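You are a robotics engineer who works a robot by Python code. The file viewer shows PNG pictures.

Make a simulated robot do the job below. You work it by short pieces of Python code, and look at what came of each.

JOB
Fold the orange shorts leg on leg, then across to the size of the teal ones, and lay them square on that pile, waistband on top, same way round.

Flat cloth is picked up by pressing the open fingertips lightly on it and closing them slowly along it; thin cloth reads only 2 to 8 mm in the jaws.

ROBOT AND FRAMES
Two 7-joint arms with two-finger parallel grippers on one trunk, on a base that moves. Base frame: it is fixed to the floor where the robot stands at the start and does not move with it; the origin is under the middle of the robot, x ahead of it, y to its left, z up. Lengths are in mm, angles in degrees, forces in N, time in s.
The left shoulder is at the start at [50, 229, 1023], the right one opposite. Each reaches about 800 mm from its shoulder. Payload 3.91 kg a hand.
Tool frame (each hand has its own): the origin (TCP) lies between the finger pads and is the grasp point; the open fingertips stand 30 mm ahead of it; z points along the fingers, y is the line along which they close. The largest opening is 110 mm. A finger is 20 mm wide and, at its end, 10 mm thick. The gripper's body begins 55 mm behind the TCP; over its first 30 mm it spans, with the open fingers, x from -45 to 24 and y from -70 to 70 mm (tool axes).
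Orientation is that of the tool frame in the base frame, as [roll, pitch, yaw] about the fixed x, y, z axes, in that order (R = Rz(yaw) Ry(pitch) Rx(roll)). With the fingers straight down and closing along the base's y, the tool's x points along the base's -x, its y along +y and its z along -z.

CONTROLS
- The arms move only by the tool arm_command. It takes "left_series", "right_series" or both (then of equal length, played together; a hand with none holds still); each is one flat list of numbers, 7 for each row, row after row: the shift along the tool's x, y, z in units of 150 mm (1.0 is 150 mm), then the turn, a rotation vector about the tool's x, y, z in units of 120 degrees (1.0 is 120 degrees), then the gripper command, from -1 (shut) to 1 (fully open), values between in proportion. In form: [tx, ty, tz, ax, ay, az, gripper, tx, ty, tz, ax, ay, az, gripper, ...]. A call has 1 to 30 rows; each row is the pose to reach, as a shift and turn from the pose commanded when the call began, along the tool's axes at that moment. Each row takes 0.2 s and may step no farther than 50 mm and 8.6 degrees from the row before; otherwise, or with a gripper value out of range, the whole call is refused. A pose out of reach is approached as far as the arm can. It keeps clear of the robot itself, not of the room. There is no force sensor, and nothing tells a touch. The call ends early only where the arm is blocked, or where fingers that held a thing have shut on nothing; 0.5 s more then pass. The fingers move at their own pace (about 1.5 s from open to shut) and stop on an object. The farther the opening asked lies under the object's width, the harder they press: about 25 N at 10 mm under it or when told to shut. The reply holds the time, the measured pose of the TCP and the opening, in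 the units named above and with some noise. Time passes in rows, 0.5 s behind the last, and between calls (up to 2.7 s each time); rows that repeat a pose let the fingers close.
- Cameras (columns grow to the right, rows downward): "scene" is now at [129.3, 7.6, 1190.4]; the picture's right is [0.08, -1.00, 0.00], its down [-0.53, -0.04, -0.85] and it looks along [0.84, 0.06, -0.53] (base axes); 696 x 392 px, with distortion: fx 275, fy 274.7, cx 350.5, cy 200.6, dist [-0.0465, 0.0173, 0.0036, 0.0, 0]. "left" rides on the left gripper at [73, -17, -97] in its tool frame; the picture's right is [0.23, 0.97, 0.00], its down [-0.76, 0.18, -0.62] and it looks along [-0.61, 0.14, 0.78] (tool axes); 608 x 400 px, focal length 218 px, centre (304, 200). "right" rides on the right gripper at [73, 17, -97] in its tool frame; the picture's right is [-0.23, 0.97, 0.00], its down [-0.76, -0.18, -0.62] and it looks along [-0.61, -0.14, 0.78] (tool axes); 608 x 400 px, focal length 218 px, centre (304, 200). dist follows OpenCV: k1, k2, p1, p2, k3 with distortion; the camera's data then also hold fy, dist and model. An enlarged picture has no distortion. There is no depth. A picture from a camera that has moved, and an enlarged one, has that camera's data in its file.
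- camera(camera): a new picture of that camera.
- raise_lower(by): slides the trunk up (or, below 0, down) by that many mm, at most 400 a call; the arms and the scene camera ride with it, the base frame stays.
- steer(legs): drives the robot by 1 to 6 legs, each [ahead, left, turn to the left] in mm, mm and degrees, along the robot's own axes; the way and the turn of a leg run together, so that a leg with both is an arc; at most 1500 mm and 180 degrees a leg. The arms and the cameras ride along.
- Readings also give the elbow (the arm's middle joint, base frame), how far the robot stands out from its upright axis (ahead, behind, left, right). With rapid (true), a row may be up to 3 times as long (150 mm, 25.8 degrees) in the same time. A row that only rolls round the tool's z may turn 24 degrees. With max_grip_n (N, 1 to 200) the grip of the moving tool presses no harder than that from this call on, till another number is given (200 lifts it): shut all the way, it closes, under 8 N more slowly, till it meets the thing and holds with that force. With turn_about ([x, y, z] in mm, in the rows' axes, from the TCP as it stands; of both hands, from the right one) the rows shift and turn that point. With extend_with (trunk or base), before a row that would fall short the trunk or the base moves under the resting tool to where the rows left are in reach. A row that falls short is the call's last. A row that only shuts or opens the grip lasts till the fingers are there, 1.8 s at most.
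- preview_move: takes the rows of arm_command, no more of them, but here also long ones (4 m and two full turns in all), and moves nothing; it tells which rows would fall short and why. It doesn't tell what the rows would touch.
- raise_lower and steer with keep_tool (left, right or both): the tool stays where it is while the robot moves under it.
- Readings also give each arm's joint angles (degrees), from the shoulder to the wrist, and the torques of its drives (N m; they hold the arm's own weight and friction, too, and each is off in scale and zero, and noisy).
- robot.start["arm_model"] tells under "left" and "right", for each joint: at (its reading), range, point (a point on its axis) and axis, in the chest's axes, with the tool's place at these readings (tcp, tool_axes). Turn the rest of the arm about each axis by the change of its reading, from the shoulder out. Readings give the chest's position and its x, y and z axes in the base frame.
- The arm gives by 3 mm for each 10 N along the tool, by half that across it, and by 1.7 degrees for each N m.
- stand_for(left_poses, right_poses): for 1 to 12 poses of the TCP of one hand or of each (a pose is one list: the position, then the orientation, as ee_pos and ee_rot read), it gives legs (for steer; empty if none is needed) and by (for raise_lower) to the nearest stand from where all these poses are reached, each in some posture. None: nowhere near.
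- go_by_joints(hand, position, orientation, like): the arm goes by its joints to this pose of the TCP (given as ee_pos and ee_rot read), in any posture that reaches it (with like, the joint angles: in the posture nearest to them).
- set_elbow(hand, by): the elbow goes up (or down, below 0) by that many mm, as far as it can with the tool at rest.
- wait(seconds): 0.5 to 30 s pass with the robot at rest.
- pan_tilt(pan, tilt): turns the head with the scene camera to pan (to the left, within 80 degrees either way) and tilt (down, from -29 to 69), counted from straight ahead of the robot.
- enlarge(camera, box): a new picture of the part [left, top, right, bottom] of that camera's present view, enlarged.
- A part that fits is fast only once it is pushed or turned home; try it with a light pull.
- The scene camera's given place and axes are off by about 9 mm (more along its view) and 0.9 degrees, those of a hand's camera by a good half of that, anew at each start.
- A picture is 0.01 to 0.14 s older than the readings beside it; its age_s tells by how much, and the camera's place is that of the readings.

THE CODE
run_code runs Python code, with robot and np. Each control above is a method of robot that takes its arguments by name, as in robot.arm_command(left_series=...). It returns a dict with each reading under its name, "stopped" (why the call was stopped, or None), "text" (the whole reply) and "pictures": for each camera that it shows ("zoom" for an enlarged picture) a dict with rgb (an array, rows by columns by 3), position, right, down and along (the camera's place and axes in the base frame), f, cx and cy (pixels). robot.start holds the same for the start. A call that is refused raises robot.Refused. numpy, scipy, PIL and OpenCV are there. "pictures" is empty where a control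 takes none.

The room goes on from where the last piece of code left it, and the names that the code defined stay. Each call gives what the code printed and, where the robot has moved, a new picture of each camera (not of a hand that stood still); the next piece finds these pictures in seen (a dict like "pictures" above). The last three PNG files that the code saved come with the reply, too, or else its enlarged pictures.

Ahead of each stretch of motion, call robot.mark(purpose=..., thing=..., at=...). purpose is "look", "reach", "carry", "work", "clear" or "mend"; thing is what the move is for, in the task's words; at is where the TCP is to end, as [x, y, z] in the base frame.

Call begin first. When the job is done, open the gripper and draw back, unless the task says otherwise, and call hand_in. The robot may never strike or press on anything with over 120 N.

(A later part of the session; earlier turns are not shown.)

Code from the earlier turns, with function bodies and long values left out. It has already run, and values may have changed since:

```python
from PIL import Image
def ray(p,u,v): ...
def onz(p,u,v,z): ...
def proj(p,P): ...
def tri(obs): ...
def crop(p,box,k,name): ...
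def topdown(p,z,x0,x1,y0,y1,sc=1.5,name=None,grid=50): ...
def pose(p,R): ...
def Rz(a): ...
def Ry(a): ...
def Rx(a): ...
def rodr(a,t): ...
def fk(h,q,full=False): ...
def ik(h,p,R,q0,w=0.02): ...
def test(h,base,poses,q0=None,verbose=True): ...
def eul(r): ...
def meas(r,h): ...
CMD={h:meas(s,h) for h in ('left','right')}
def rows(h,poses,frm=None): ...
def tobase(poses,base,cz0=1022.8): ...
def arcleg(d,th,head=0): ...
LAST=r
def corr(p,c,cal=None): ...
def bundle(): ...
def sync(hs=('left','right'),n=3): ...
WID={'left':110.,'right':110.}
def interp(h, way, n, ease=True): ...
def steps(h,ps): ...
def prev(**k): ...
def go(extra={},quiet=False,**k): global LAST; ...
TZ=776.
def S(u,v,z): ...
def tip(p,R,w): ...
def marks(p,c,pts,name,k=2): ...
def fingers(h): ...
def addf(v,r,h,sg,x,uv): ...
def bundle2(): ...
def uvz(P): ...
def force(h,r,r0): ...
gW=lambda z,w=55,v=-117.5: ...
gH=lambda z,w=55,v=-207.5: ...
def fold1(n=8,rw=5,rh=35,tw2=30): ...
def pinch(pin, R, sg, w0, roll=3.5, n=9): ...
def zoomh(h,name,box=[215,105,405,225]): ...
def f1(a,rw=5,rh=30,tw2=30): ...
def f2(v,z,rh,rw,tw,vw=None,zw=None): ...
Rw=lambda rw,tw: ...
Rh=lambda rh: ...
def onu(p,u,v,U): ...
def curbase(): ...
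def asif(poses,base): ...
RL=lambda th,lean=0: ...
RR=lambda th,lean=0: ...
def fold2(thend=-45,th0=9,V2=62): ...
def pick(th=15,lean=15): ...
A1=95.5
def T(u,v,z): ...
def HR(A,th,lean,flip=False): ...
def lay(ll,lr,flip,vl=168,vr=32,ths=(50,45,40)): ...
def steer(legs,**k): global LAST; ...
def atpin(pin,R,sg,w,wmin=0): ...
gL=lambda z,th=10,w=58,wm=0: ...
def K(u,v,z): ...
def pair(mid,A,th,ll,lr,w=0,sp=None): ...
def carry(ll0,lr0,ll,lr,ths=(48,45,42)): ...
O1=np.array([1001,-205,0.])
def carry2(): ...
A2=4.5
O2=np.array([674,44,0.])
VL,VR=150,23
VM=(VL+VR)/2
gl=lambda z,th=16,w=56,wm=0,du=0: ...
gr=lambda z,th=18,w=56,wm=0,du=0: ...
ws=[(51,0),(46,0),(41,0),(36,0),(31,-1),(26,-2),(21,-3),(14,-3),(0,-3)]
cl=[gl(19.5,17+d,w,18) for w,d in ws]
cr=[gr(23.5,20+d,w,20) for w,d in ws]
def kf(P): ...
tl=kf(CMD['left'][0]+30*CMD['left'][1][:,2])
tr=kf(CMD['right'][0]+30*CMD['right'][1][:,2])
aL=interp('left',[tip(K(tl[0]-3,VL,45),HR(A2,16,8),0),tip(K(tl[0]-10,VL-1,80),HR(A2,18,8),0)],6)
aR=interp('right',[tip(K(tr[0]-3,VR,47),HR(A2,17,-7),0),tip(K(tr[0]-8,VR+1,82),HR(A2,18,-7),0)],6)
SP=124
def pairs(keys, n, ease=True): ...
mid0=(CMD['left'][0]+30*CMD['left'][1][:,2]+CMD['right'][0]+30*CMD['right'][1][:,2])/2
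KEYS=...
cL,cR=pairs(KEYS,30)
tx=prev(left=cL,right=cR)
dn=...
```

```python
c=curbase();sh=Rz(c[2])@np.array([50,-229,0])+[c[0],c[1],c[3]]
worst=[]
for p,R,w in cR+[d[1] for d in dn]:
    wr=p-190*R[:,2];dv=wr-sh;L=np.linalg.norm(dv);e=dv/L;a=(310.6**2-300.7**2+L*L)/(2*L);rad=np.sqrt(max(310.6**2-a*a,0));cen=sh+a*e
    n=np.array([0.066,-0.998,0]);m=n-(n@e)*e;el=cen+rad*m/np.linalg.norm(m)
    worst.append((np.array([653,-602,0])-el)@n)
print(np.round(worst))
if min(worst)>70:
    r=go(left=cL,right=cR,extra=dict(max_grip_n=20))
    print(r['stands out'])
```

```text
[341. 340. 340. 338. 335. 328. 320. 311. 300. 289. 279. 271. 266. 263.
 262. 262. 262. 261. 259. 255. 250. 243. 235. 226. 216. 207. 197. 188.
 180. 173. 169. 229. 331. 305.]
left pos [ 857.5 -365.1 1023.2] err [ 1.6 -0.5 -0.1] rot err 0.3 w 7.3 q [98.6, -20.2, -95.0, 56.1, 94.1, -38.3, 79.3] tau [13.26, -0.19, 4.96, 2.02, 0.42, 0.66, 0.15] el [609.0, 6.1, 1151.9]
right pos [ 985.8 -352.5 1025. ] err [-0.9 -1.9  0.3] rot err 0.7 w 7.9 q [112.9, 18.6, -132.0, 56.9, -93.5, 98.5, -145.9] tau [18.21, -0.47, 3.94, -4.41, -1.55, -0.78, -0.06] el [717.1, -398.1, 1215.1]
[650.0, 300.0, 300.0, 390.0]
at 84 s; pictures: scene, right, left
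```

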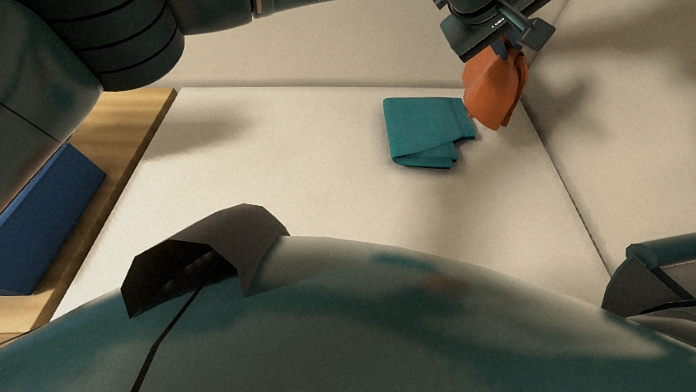

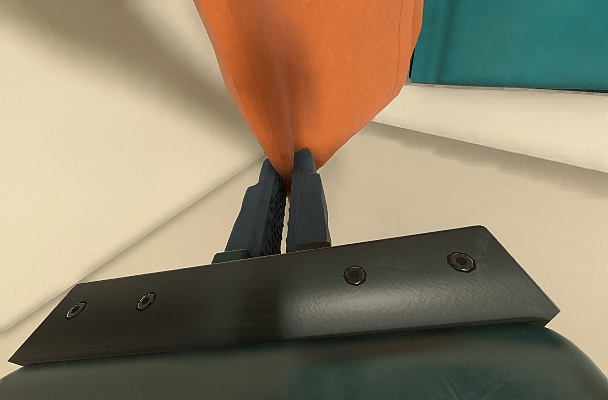

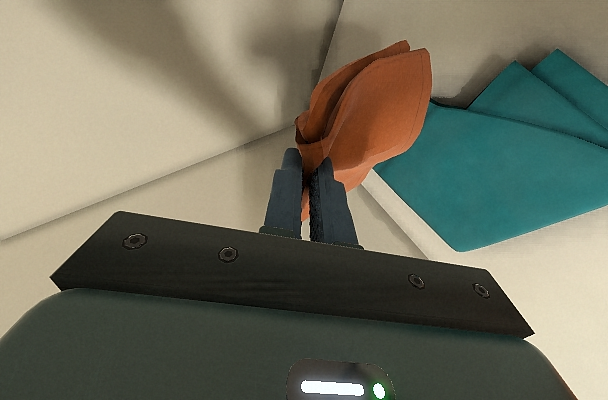

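```python
P16={c:seen[c] for c in seen}
S16=zoomh('scene','a.png',[410,25,570,145]);L16=zoomh('left','b.png',[260,20,540,240])
def tf(P): return Rz(-A1)@(np.array(P)-O1-[0,0,TZ])
print(tf(CMD['left'][0]+30*CMD['left'][1][:,2]),tf(CMD['right'][0]+30*CMD['right'][1][:,2]))
```

```text
[-165.   148.5  228. ] [-165.    24.5  228. ]
at 88 s; pictures: a.png, b.png
```

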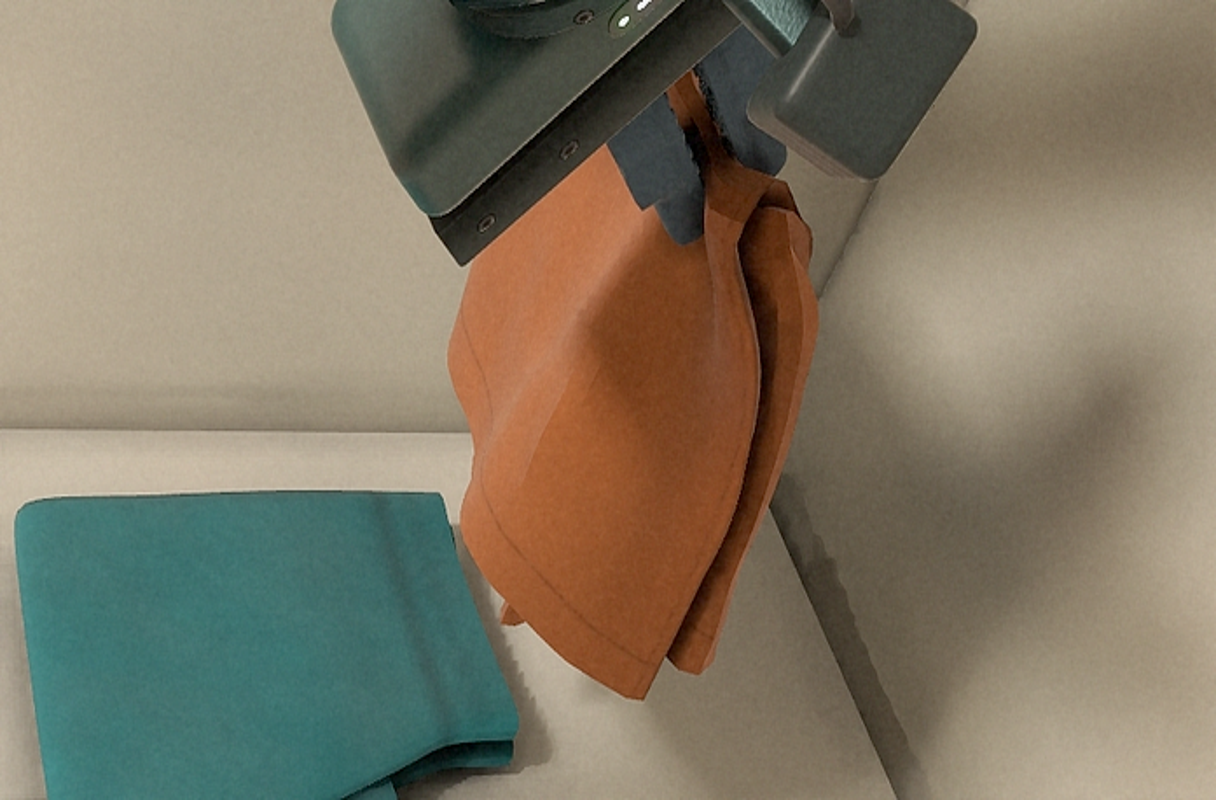

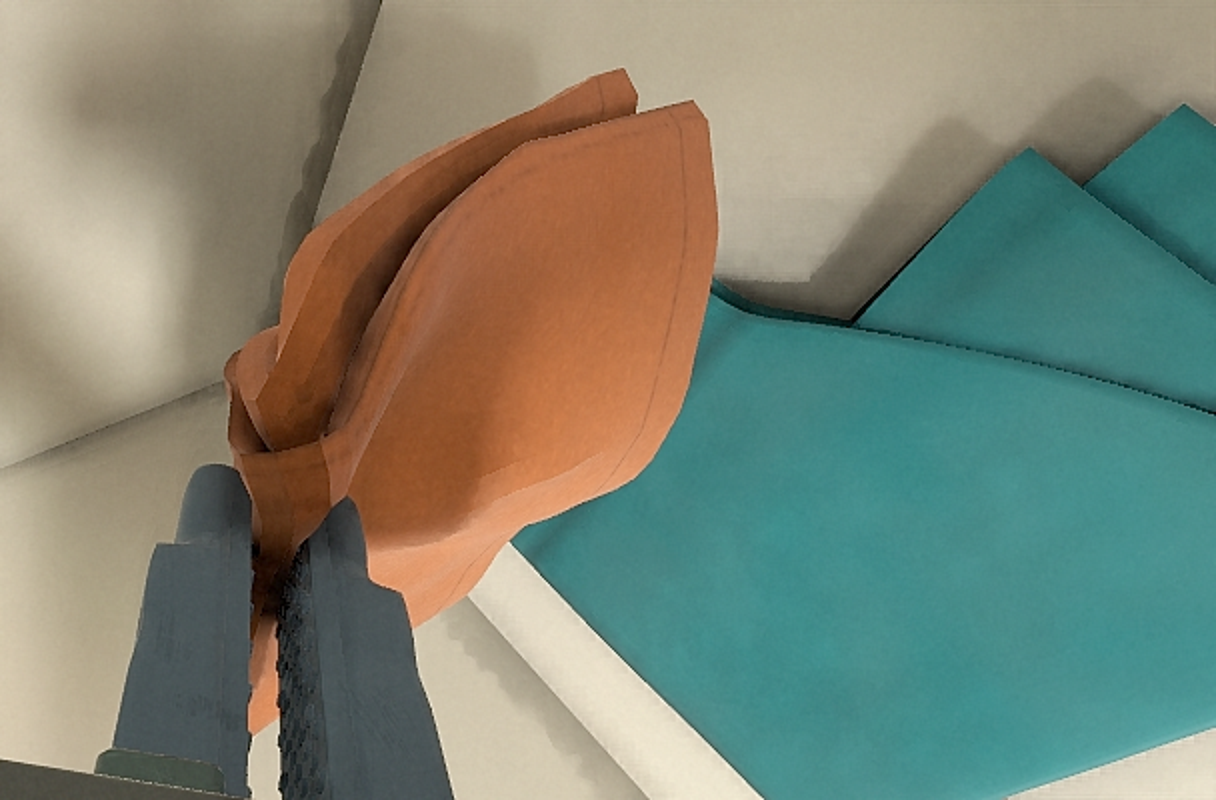

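```python
qs=corr(S16,'scene');ql=corr(L16,'left')
for n,a,b in [('hem outer 1',(641,699),(697,102)),('hem outer 2',(700,672),(625,70)),('nose end',(775,180),(245,453))]:
    X,e=tri([(qs,a[0]/2,a[1]/2),(ql,b[0]/2,b[1]/2)]);print(n,tf(X),e)
def onv(p,u,v,Vv):
    o,d=ray(p,u,v);a=tf(o);dd=Rz(-A1)@d;return a+dd*(Vv-a[1])/dd[1]
for Vv in (30,80,130): print(Vv,'small tip',onv(qs,512/2,624/2,Vv),'hem bulge',onv(qs,463/2,520/2,Vv),'inner',onv(qs,448/2,350/2,Vv))
print('teal by left cam',[tf(onz(ql,u/2,v/2,z)) for u,v,z in [(1031,148,801),(1185,104,798)]],tf(onz(corr(P16['left'],'left'),458,251,804)))
print('teal by scene',[tf(onz(qs,u/2,v/2,z)) for u,v,z in [(441,493,803.4),(20,503,804),(517,737,807)]])
R16=zoomh('right','a.png',[170,0,470,200])
```

```text
hem outer 1 [-187.7  176.9   75.7] [array([17.9,  2.5]), array([10.3, 19.9])]
hem outer 2 [-200.3  179.2   90.1] [array([20.3,  0.7]), array([13.6, 20.5])]
nose end [-169.   148.2  221.9] [array([24. ,  1.2]), array([17.4, 25.1])]
30 small tip [-205.4   30.   -20.8] hem bulge [-168.7   30.    30.2] inner [-140.4   30.   100.8]
80 small tip [-177.9   80.    23.2] hem bulge [-144.6   80.    69.4] inner [-119.    80.   133.4]
130 small tip [-150.4  130.    67.1] hem bulge [-120.5  130.   108.6] inner [-97.6 130.  166. ]
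teal by left cam [array([-140.1,  193.7,   25. ]), array([-124.5,  211.2,   22. ])] [-5.9  4.  28. ]
teal by scene [array([-165.4,   10.2,   27.4]), array([-0.9, 14.1, 28. ]), array([-161. ,  145.5,   31. ])]
at 88 s; pictures: a.png
```

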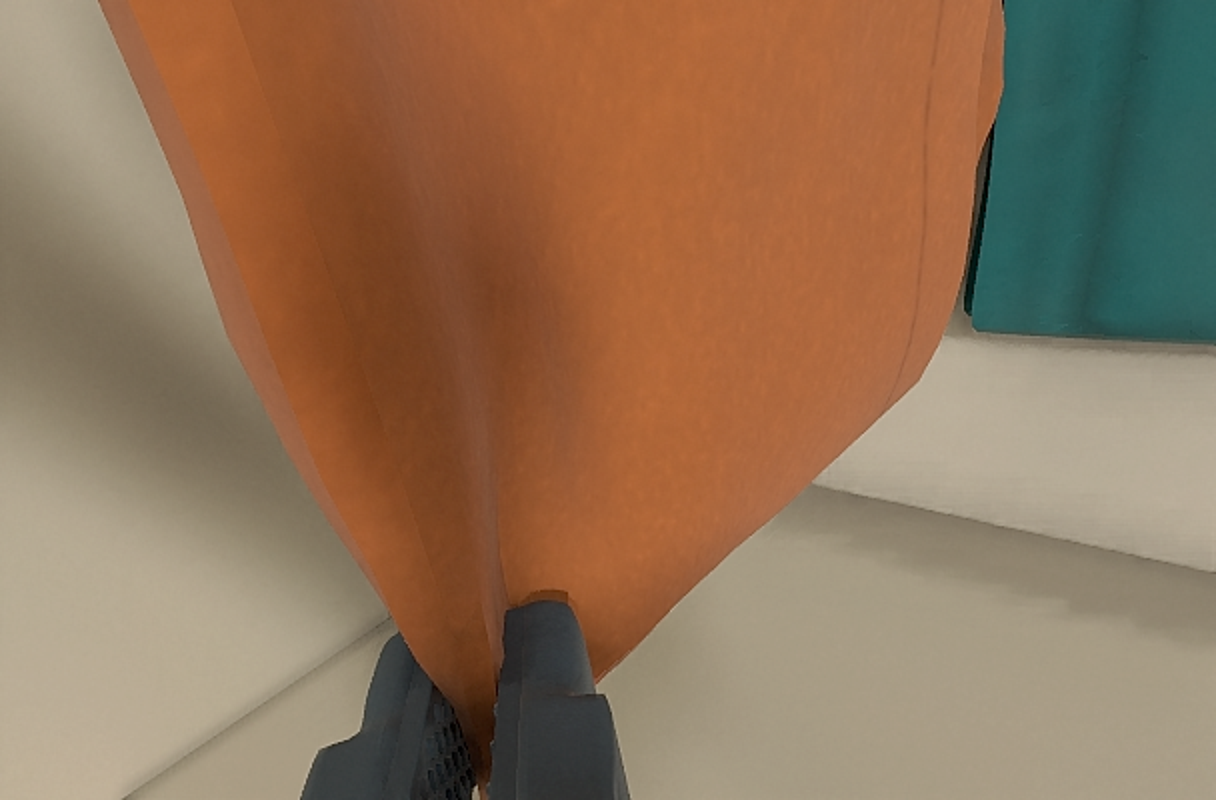

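```python
sx,sy=696/1216,390/800
for n,a,b in [('hem outer 1',(641,699),(697,102)),('hem outer 2',(700,672),(625,70)),('nose end',(775,180),(245,453))]:
    X,e=tri([(qs,a[0]*sx,a[1]*sy),(ql,b[0]/2,b[1]/2)]);print(n,tf(X),e)
for Vv in (30,80,130): print(Vv,'small tip',onv(qs,512*sx,624*sy,Vv),'hem bulge',onv(qs,463*sx,520*sy,Vv),'inner',onv(qs,448*sx,350*sy,Vv))
print('teal by scene',[tf(onz(qs,u*sx,v*sy,z)) for u,v,z in [(441,493,803.4),(20,503,804),(517,737,807)]])
qr=corr(R16,'right');print('teal waist far by right',tf(onz(qr,973/2,330/2,803.4)))
for z in (90,110,130): print('hem inner by right',tf(onz(qr,920/2,380/2,TZ+z)),tf(onz(qr,985/2,100/2,TZ+z)))
```

```text
hem outer 1 [-191.5  187.9   95.5] [array([-2.5, -0.5]), array([-1.2, -3.3])]
hem outer 2 [-206.   188.4  105.9] [array([-3.4, -0.4]), array([-1.9, -4. ])]
nose end [-170.6  167.3  234.2] [array([-1.9, -0.8]), array([-0.9, -3. ])]
30 small tip [-232.8   30.   -13.2] hem bulge [-192.3   30.    35.8] inner [-161.9   30.   103.8]
80 small tip [-202.7   80.    30.1] hem bulge [-166.1   80.    74.5] inner [-138.4   80.   136.1]
130 small tip [-172.6  130.    73.3] hem bulge [-139.8  130.   113.1] inner [-115.   130.   168.4]
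teal by scene [array([-192.1,    3.1,   27.4]), array([-2.6,  6.6, 28. ]), array([-189.2,  137.1,   31. ])]
teal waist far by right [-190.4   -1.8   27.4]
hem inner by right [-172.6   12.2   90. ] [-164.1   63.4   90. ]
hem inner by right [-162.3   21.5  110. ] [-154.6   67.5  110. ]
hem inner by right [-151.9   30.9  130. ] [-145.2   71.6  130. ]
at 88 s; pictures: none, as the robot has not moved
```

```python
SP=120
K1=[(T(-165,VM,228),A1,46,22,7,0),(T(-178,VM,200),A1,50,21,7,0),(T(-171,VM,172),A1,50,21,7,0),(T(-153,VM,146),A1,49,21,7,0)]
K2=[K1[-1],(T(-120,VM,110),A1,48,21,7,0),(T(-72,VM,74),A1,46,21,7,0),(T(-24,VM,50),A1,44,21,8,0)]
a1,b1=pairs(K1,8);a2,b2=pairs(K2,12)
tx=prev(left=a1+a2,right=b1+b2);print(tx)
if 'every row' in tx:
    r=go(left=a1,right=b1)
    S17=robot.enlarge(camera='scene',box=[380,45,560,175])['pictures']['zoom'];Image.fromarray(np.clip((S17['rgb']/255.)**.8*255,0,255).astype(np.uint8)).resize((1392,780),Image.BICUBIC).save('a.png')
    L17=zoomh('left','b.png',[240,0,540,220])
```

```text
every row is in reach
left pos [ 857.  -352.   938.8] err [-0.1 -0.7 -1.6] rot err 0.1 w 7.3 q [89.2, -17.0, -101.2, 59.2, 89.3, -28.0, 79.6] tau [13.84, -0.91, 4.77, 0.64, 0.17, 0.68, 0.03] el [614.2, 22.9, 1105.2]
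right pos [ 982.9 -338.1  941.1] err [-0.6 -0.3 -0.4] rot err 0.3 w 7.9 q [102.3, 16.7, -129.8, 56.0, -99.7, 96.2, -139.0] tau [18.33, 0.63, 3.67, -3.07, -1.05, -0.08, 0.02] el [731.1, -382.9, 1164.9]
at 90 s; pictures: scene, right, left, a.png, b.png
```

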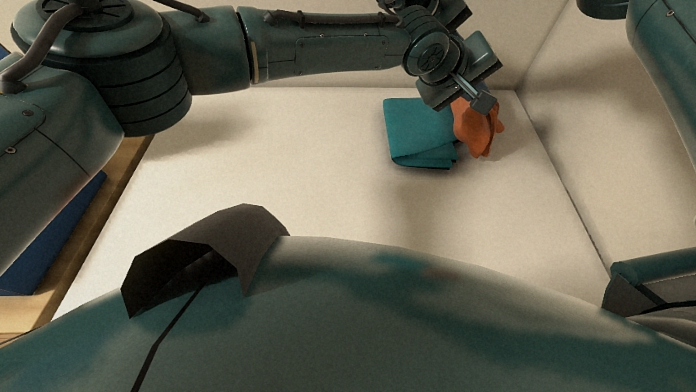

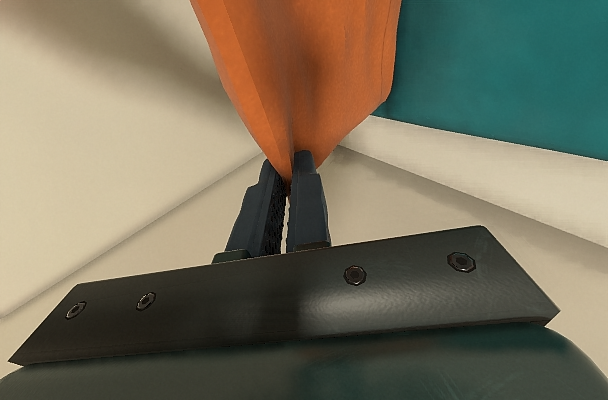

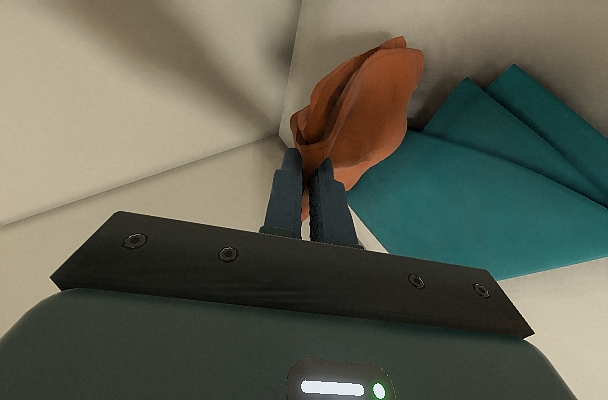

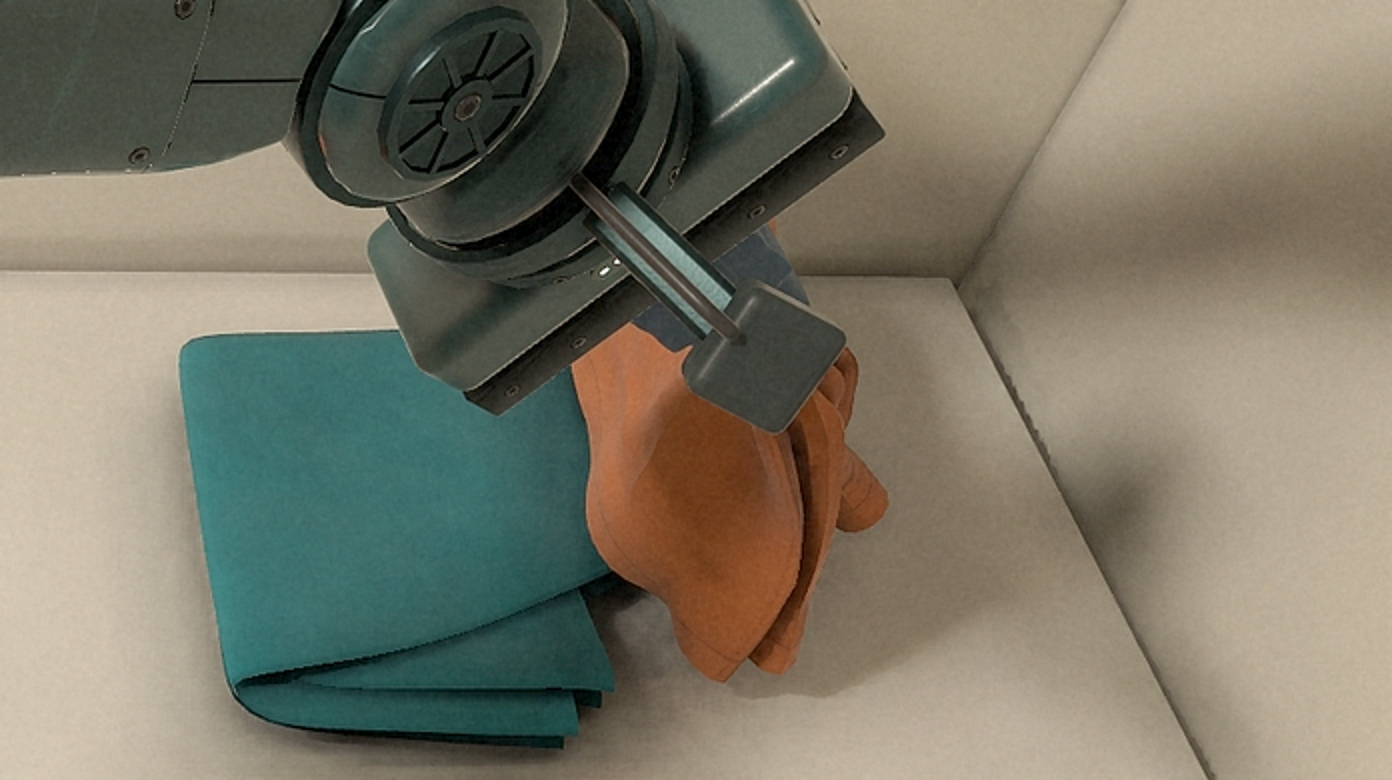

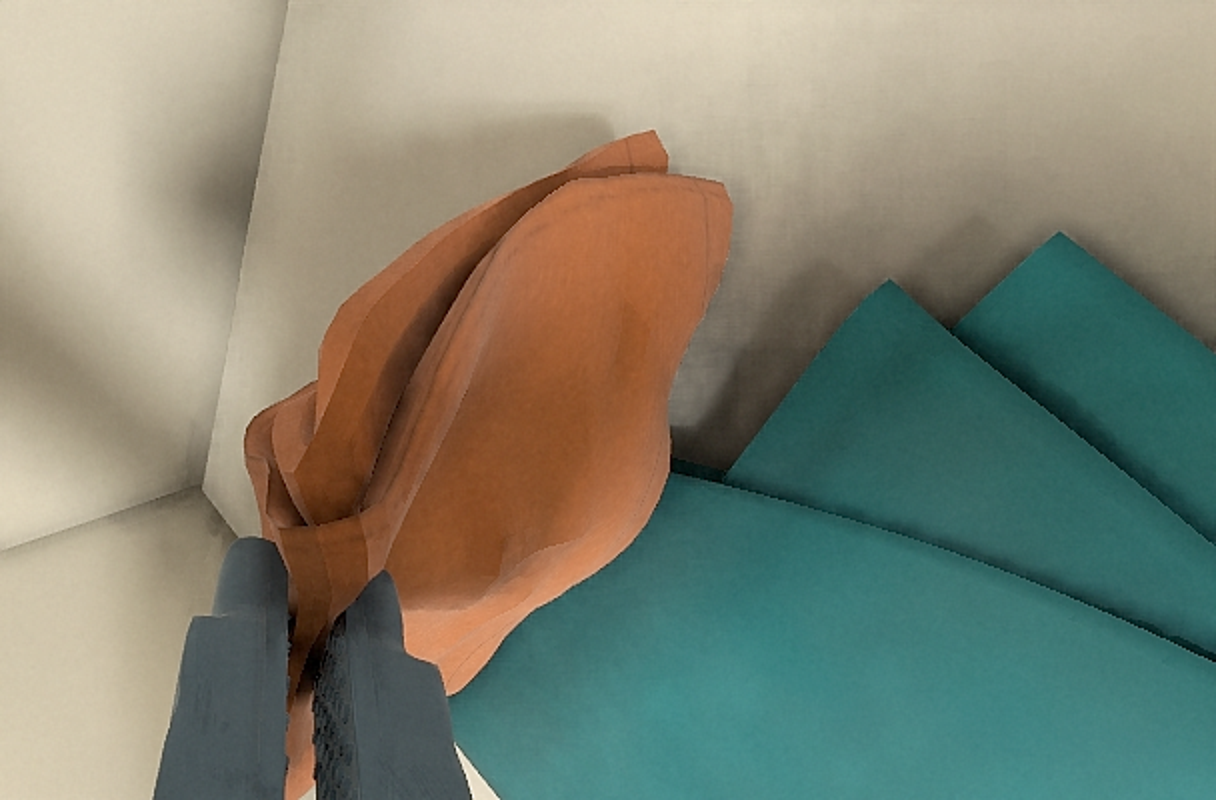

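```python
K2=[K1[-1],(T(-120,VM,124),A1,48,21,7,0),(T(-80,VM,90),A1,46,20,7,0),(T(-50,VM,68),A1,45,20,7,0)]
a2,b2=pairs(K2,9)
tx=prev(left=a2,right=b2);print(tx)
if 'every row' in tx:
    r=go(left=a2,right=b2)
    S18=robot.enlarge(camera='scene',box=[360,65,540,195])['pictures']['zoom'];Image.fromarray(np.clip((S18['rgb']/255.)**.8*255,0,255).astype(np.uint8)).resize((1392,780),Image.BICUBIC).save('a.png')
    L18=zoomh('left','b.png',[210,0,510,220]);R18=zoomh('right','c.png',[150,0,450,200])
```

```text
every row is in reach
left pos [ 848.2 -250.6  862.8] err [ 0.4 -0.6 -1.1] rot err 0.2 w 7.3 q [84.8, -1.8, -106.9, 72.1, 86.3, -24.2, 76.0] tau [13.99, 0.0, 4.9, 0.93, 0.08, 0.57, 0.03] el [610.0, 106.1, 1079.1]
right pos [ 973.1 -237.4  864.8] err [-0.7 -0.7 -0.3] rot err 0.3 w 7.6 q [88.4, -0.6, -126.9, 32.8, -97.9, 94.1, -139.4] tau [19.83, 0.89, 2.72, -2.76, -0.88, -0.06, 0.01] el [718.0, -289.0, 1092.0]
at 93 s; pictures: scene, right, left, a.png, b.png, c.png
```

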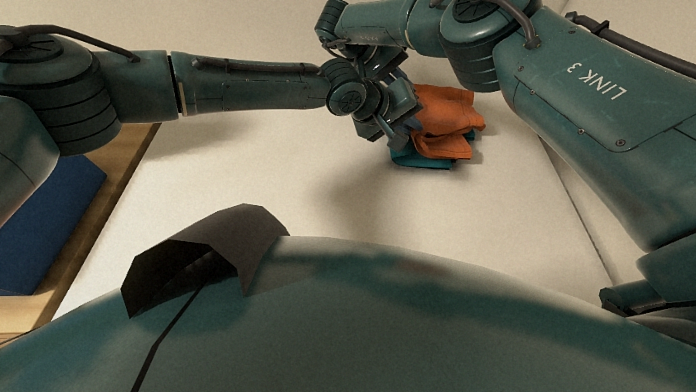

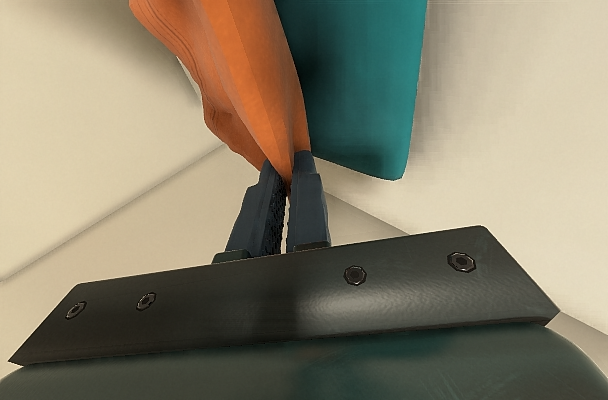

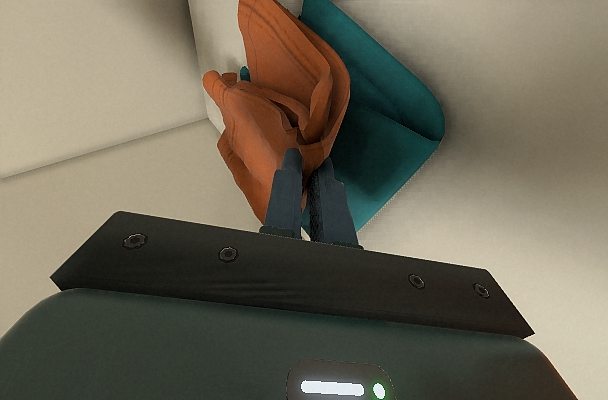

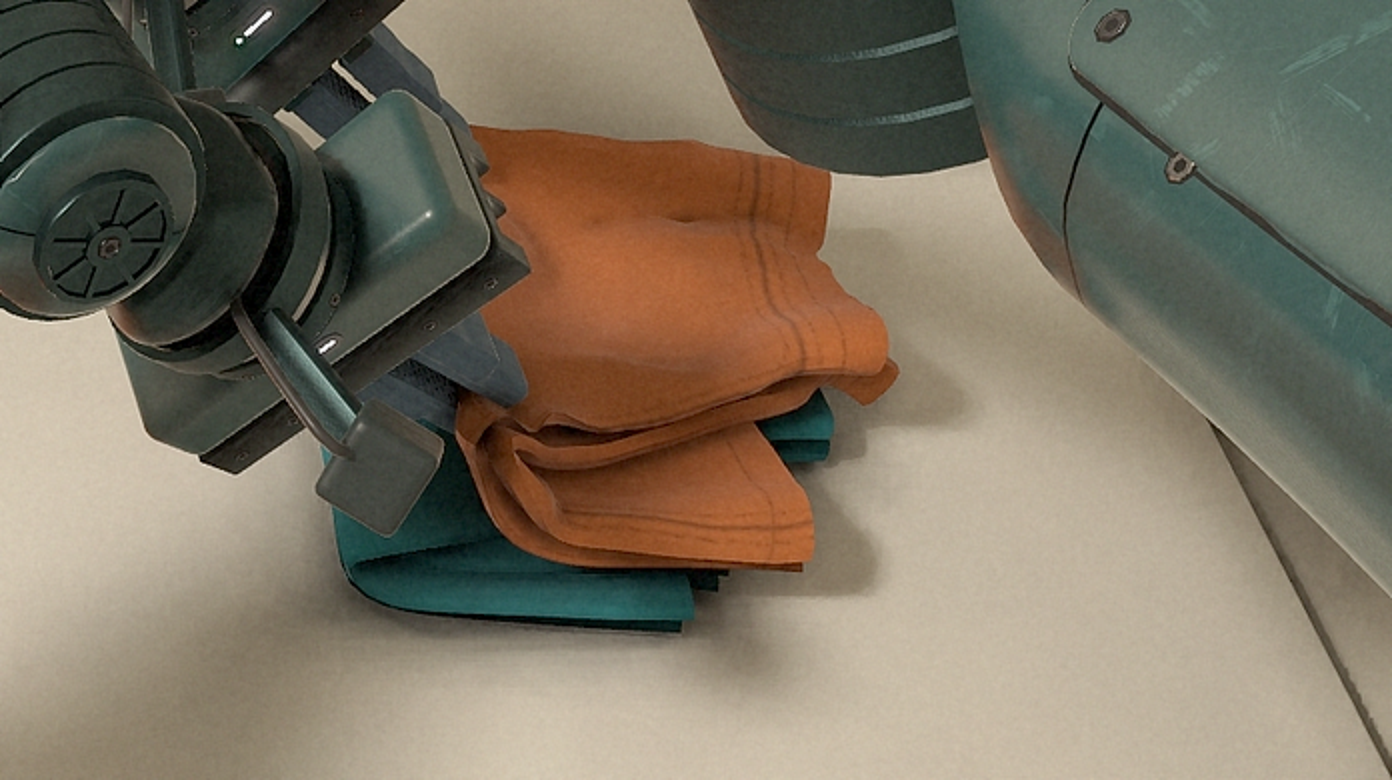

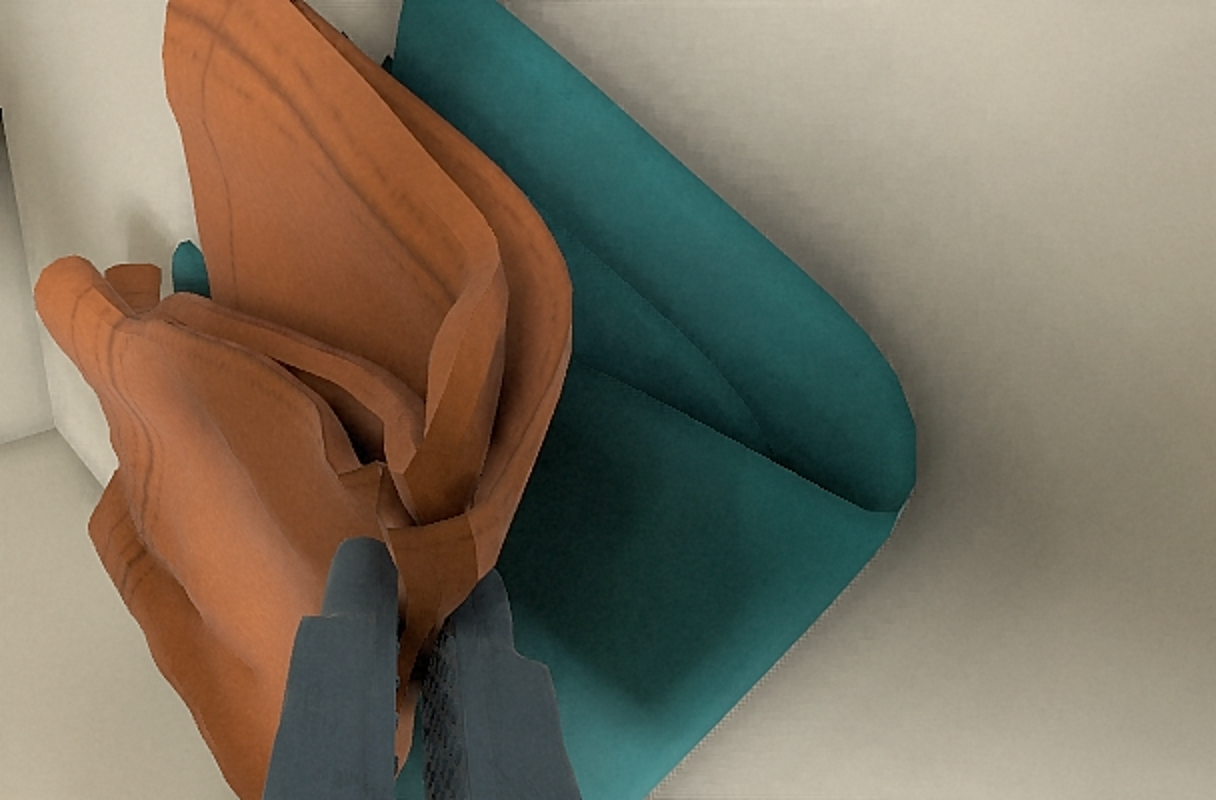

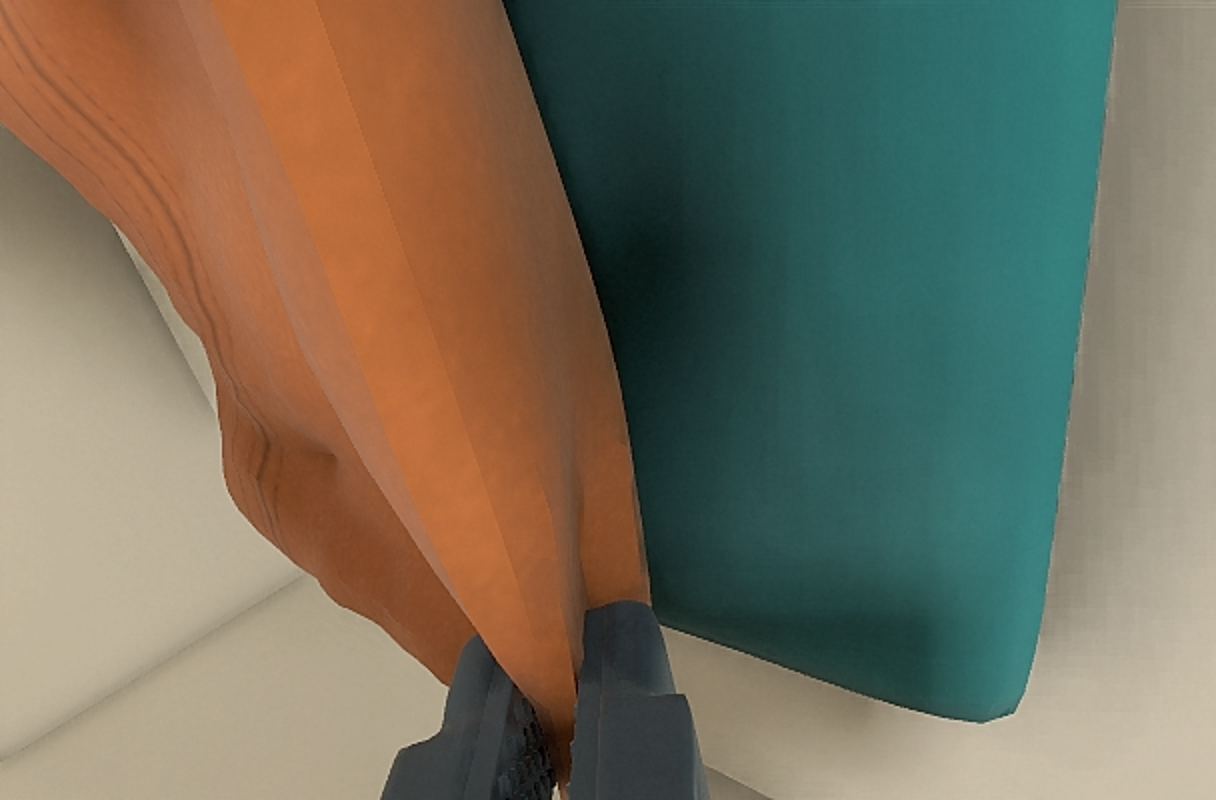

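```python
qs=corr(S18,'scene');ql=corr(L18,'left')
for n,a,b in [('waist top outer',(887,350),(37,290)),('waist low outer',(866,403),(160,268)),('teal waist',(832,436),(188,242)),('nose outer top',(490,412),(420,525)),('teal nose',(355,565),(897,512))]:
    X,e=tri([(qs,a[0]/2,a[1]/2),(ql,b[0]/2,b[1]/2)]);print(n,tf(X),e)
for z in (35,50,65): print(z,'hem',tf(onz(qs,812/2,560/2,TZ+z)),'waist far',tf(onz(qs,830/2,175/2,TZ+z)),'far edge',tf(onz(qs,700/2,142/2,TZ+z)),tf(onz(qs,550/2,130/2,TZ+z)),'waist mid',tf(onz(qs,820/2,255/2,TZ+z)))
```

```text
waist top outer [-200.7  119.4   60.7] [array([-0.9, -6.3]), array([ 3.3, -8.2])]
waist low outer [-215.4  105.3   17.4] [array([ 0.1, -1.3]), array([ 0.9, -1.4])]
teal waist [-196.9  123.6   18.6] [array([ 0.2, -1.8]), array([ 1.4, -2. ])]
nose outer top [-47.5 171.6  75.8] [array([0.2, 1.1]), array([-1.5,  2.2])]
teal nose [ -6.9 186.9  19.8] [array([-2. , -0.8]), array([-2.1, -4.8])]
35 hem [-162.8  201.5   35. ] waist far [-224.8   -8.8   35. ] far edge [-175.5  -31.9   35. ] [-113.2  -41.3   35. ] waist mid [-207.4   41.7   35. ]
50 hem [-153.7  214.6   50. ] waist far [-213.5   11.8   50. ] far edge [-165.9  -10.4   50. ] [-106.   -19.5   50. ] waist mid [-196.7   60.6   50. ]
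65 hem [-144.7  227.6   65. ] waist far [-202.2   32.5   65. ] far edge [-156.4   11.1   65. ] [-98.7   2.4  65. ] waist mid [-186.    79.4   65. ]
at 93 s; pictures: none, as the robot has not moved
```

```python
K3=[K2[-1],(T(-36,VM,57),A1,46,21,8,0),(T(-26,VM,51),A1,47,22,9,0)]
a3,b3=pairs(K3,4)
rel=[(-26,52,47,22,9,16),(-26,53,47,22,9,26),(-18,53,45,23,10,30),(-8,54,42,24,11,30),(2,57,38,25,12,30),(10,66,34,26,13,32),(14,86,29,27,14,36),(14,112,24,28,15,40)]
P=[pair(T(u,VM,z),A1,th,ll,lr,w,SP) for u,z,th,ll,lr,w in rel]
a4,b4=[p[0] for p in P],[p[1] for p in P]
tx=prev(left=a3+a4,right=b3+b4);print(tx)
```

```text
every row is in reach
at 93 s; pictures: scene
```

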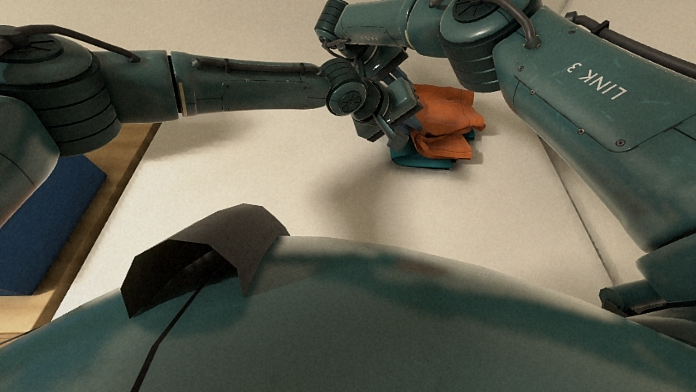

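```python
r=go(left=a3,right=b3)
S19=robot.enlarge(camera='scene',box=[360,65,540,195])['pictures']['zoom'];Image.fromarray(np.clip((S19['rgb']/255.)**.8*255,0,255).astype(np.uint8)).resize((1392,780),Image.BICUBIC).save('a.png')
L19=zoomh('left','b.png',[180,0,480,220]);R19=zoomh('right','c.png',[150,20,450,220])
```

```text
left pos [ 844.9 -226.2  845.4] err [ 0.4 -0.5 -0.6] rot err 0.2 w 7.3 q [83.7, 2.3, -109.8, 76.0, 78.3, -18.7, 83.4] tau [13.51, -0.84, 4.53, 1.11, 0.06, 0.54, 0.04] el [604.0, 128.0, 1073.1]
right pos [ 969.3 -212.6  847.1] err [-1.1 -0.3 -0.1] rot err 0.4 w 7.9 q [82.9, -8.0, -128.5, 21.4, -99.7, 93.2, -142.0] tau [19.35, 0.69, 1.29, -2.87, -0.92, -0.32, 0.01] el [699.9, -254.0, 1064.1]
at 95 s; pictures: scene, right, left, a.png, b.png, c.png
```

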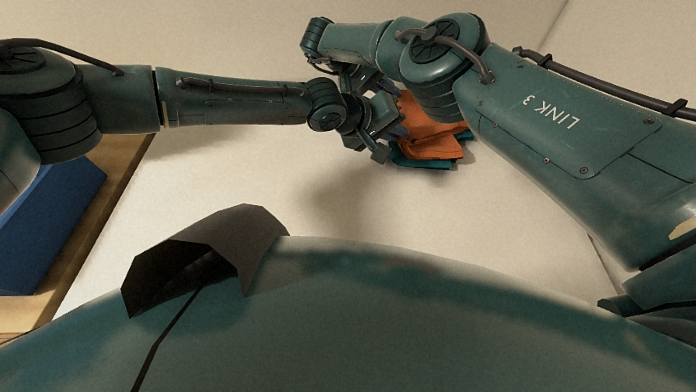

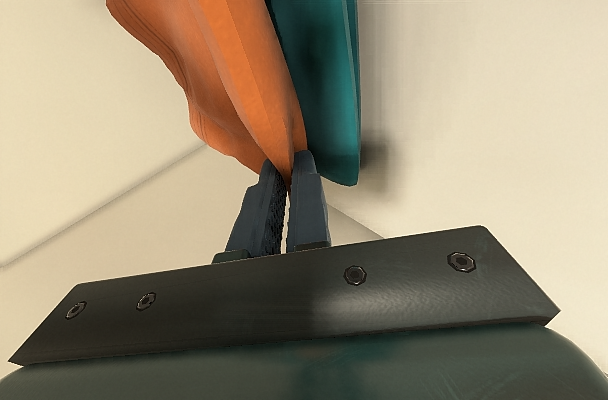

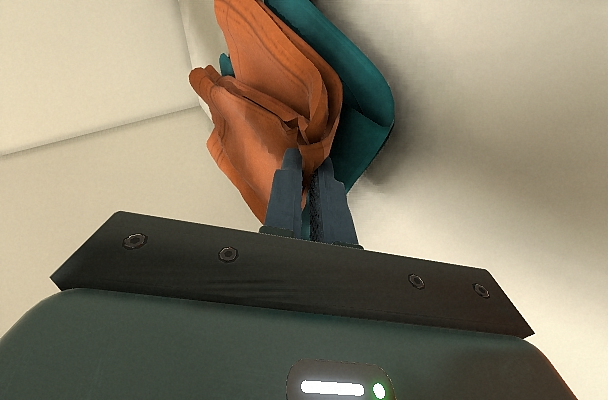

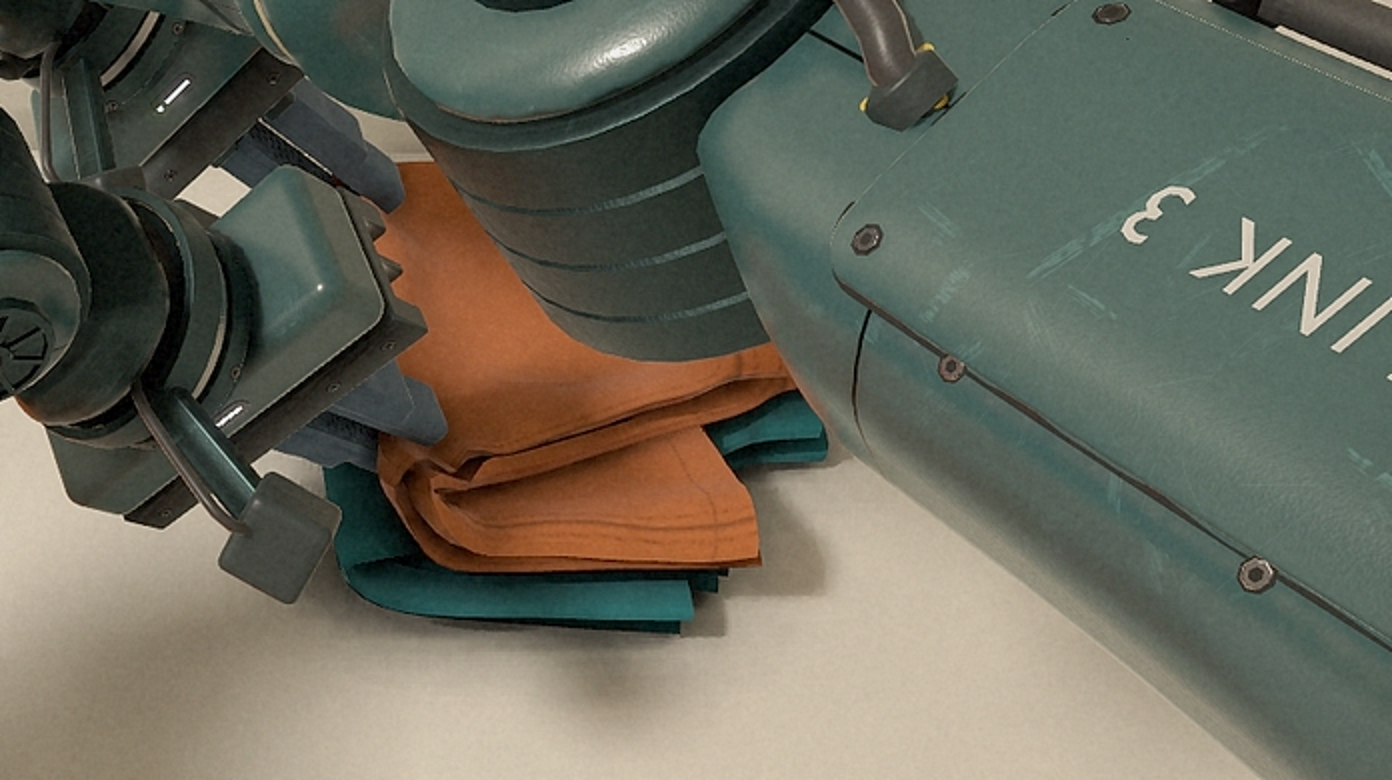

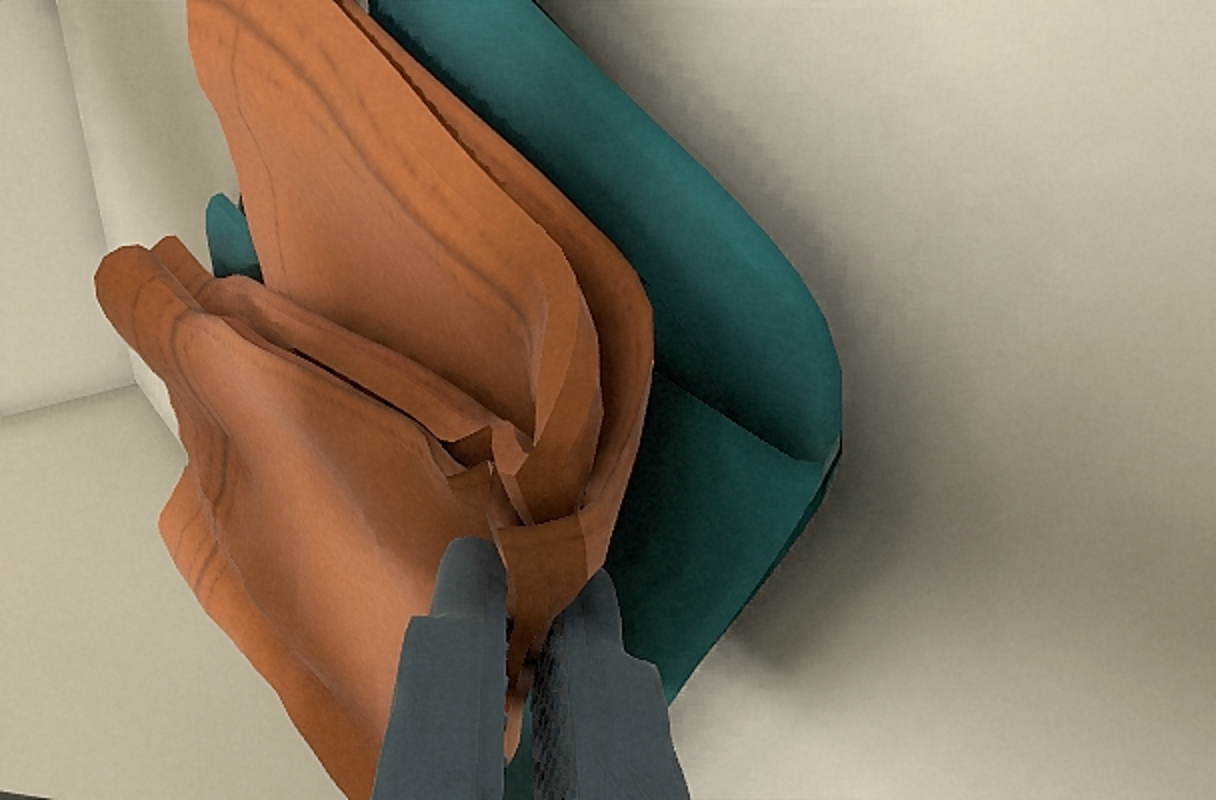

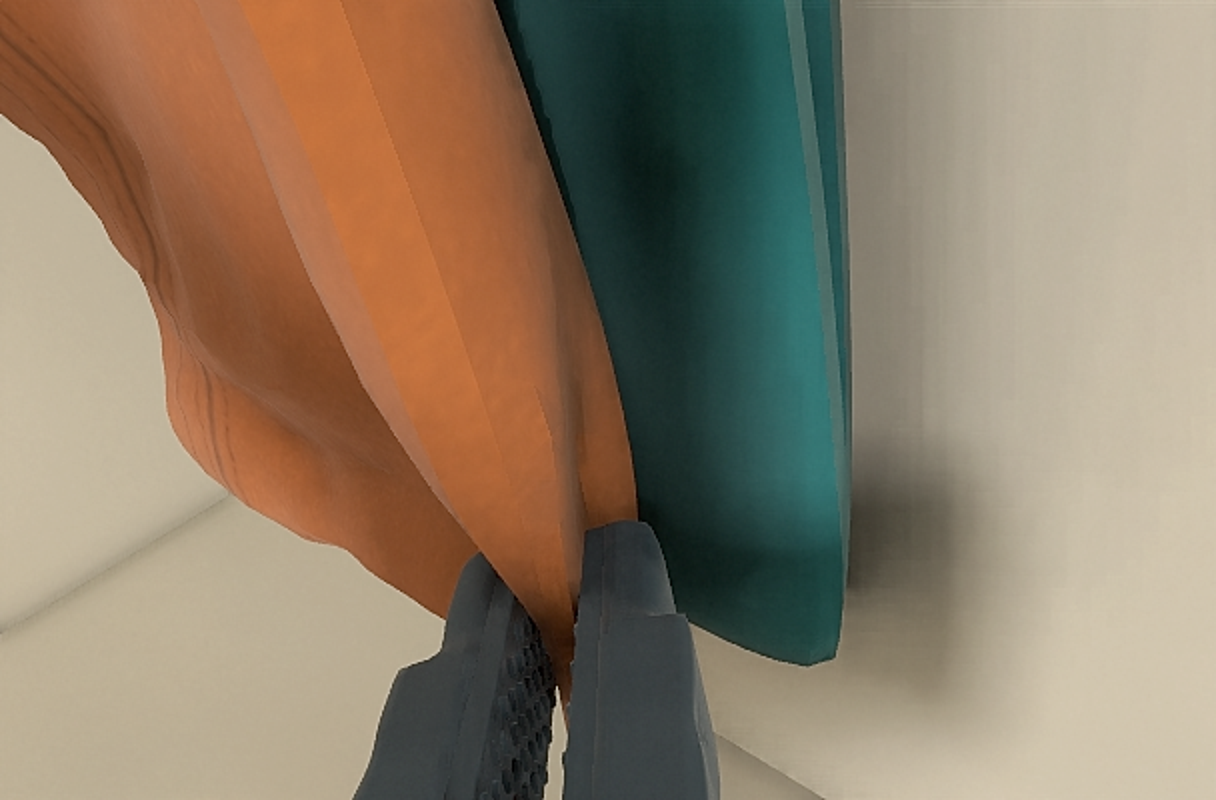

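```python
qs=corr(S19,'scene');ql=corr(L19,'left')
for n,a,b in [('nose outer top',(410,462),(528,525)),('teal nose',(355,565),(815,462)),('teal waist',(826,433),(220,195))]:
    X,e=tri([(qs,a[0]/2,a[1]/2),(ql,b[0]/2,b[1]/2)]);print(n,tf(X),e)
for n,b,Vv in [('waist top outer',(97,285),120),('waist low outer',(172,238),115),('teal waist',(220,195),130),('waist far',(160,520),15),('hem',(190,30),195)]:
    print(n,onv(ql,b[0]/2,b[1]/2,Vv))
print('hem',tf(onz(qs,760/2,562/2,TZ+35)))
print(LAST['left_width'],LAST['right_width'],LAST['clock'])
```

```text
nose outer top [-23.  175.1  59.1] [array([-0.3, -0.9]), array([ 0.9, -2. ])]
teal nose [-11.5 174.9   5.5] [array([-0.2,  0.1]), array([-0.5, -0. ])]
teal waist [-195.   121.7   19. ] [array([-0.1, -2.1]), array([ 1.3, -2.7])]
waist top outer [-168.8  120.    66.3]
waist low outer [-188.9  115.    37.9]
teal waist [-179.2  130.    27.4]
waist far [-188.3   15.    58.3]
hem [-111.   195.    61.5]
hem [-145.   201.7   35. ]
7.3 7.9 94.1
at 95 s; pictures: none, as the robot has not moved
```

```python
bL=interp  # keep helper
endL=tip(np.array([730,20,TZ+210]),HR(A1-15,10,15),60);endR=tip(np.array([860,-130,TZ+230]),HR(A1-10,12,15),60)
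def cont(start,way,n):
    sv=dict(CMD),dict(WID);CMD['tmp']=(start[0],start[1]);WID['tmp']=start[2]
    o=interp('tmp',way,n);del CMD['tmp'];del WID['tmp'];return o
a5=cont(a4[-1],[endL],8);b5=cont(b4[-1],[endR],8)
tx=prev(left=a4+a5,right=b4+b5);print(tx,steps('left',a4+a5),steps('right',b4+b5))
if 'every row' in tx:
    robot.mark(purpose='clear',thing='folded orange shorts on the pile',at=list(map(float,endR[0])))
    r=go(left=a4+a5,right=b4+b5)
    S20=robot.enlarge(camera='scene',box=[360,70,510,185])['pictures']['zoom'];Image.fromarray(np.clip((S20['rgb']/255.)**.8*255,0,255).astype(np.uint8)).resize((1392,780),Image.BICUBIC).save('a.png')
```

```text
every row is in reach (np.float64(40.974331094474735), np.float64(5.098957275423246)) (np.float64(27.118010537193538), np.float64(5.098957275423247))
left pos [ 723.1   25.9 1014.2] err [-0.1 -0.3 -0.3] rot err 0.3 w 60.1 q [116.2, 39.3, -106.3, 109.8, 106.1, -66.5, 44.0] tau [12.12, -1.16, 4.46, -1.49, -0.11, 0.16, 0.05] el [478.9, 288.2, 1218.1]
right pos [ 852.8 -124.2 1033.9] err [ 0.1 -0.8 -0.4] rot err 0.2 w 58.4 q [110.8, 14.3, -102.0, 77.8, -85.8, 97.0, -101.9] tau [15.81, 1.63, 5.87, -1.81, -0.22, 0.02, -0.04] el [717.1, -368.9, 1215.9]
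at 99 s; pictures: scene, right, left, a.png
```

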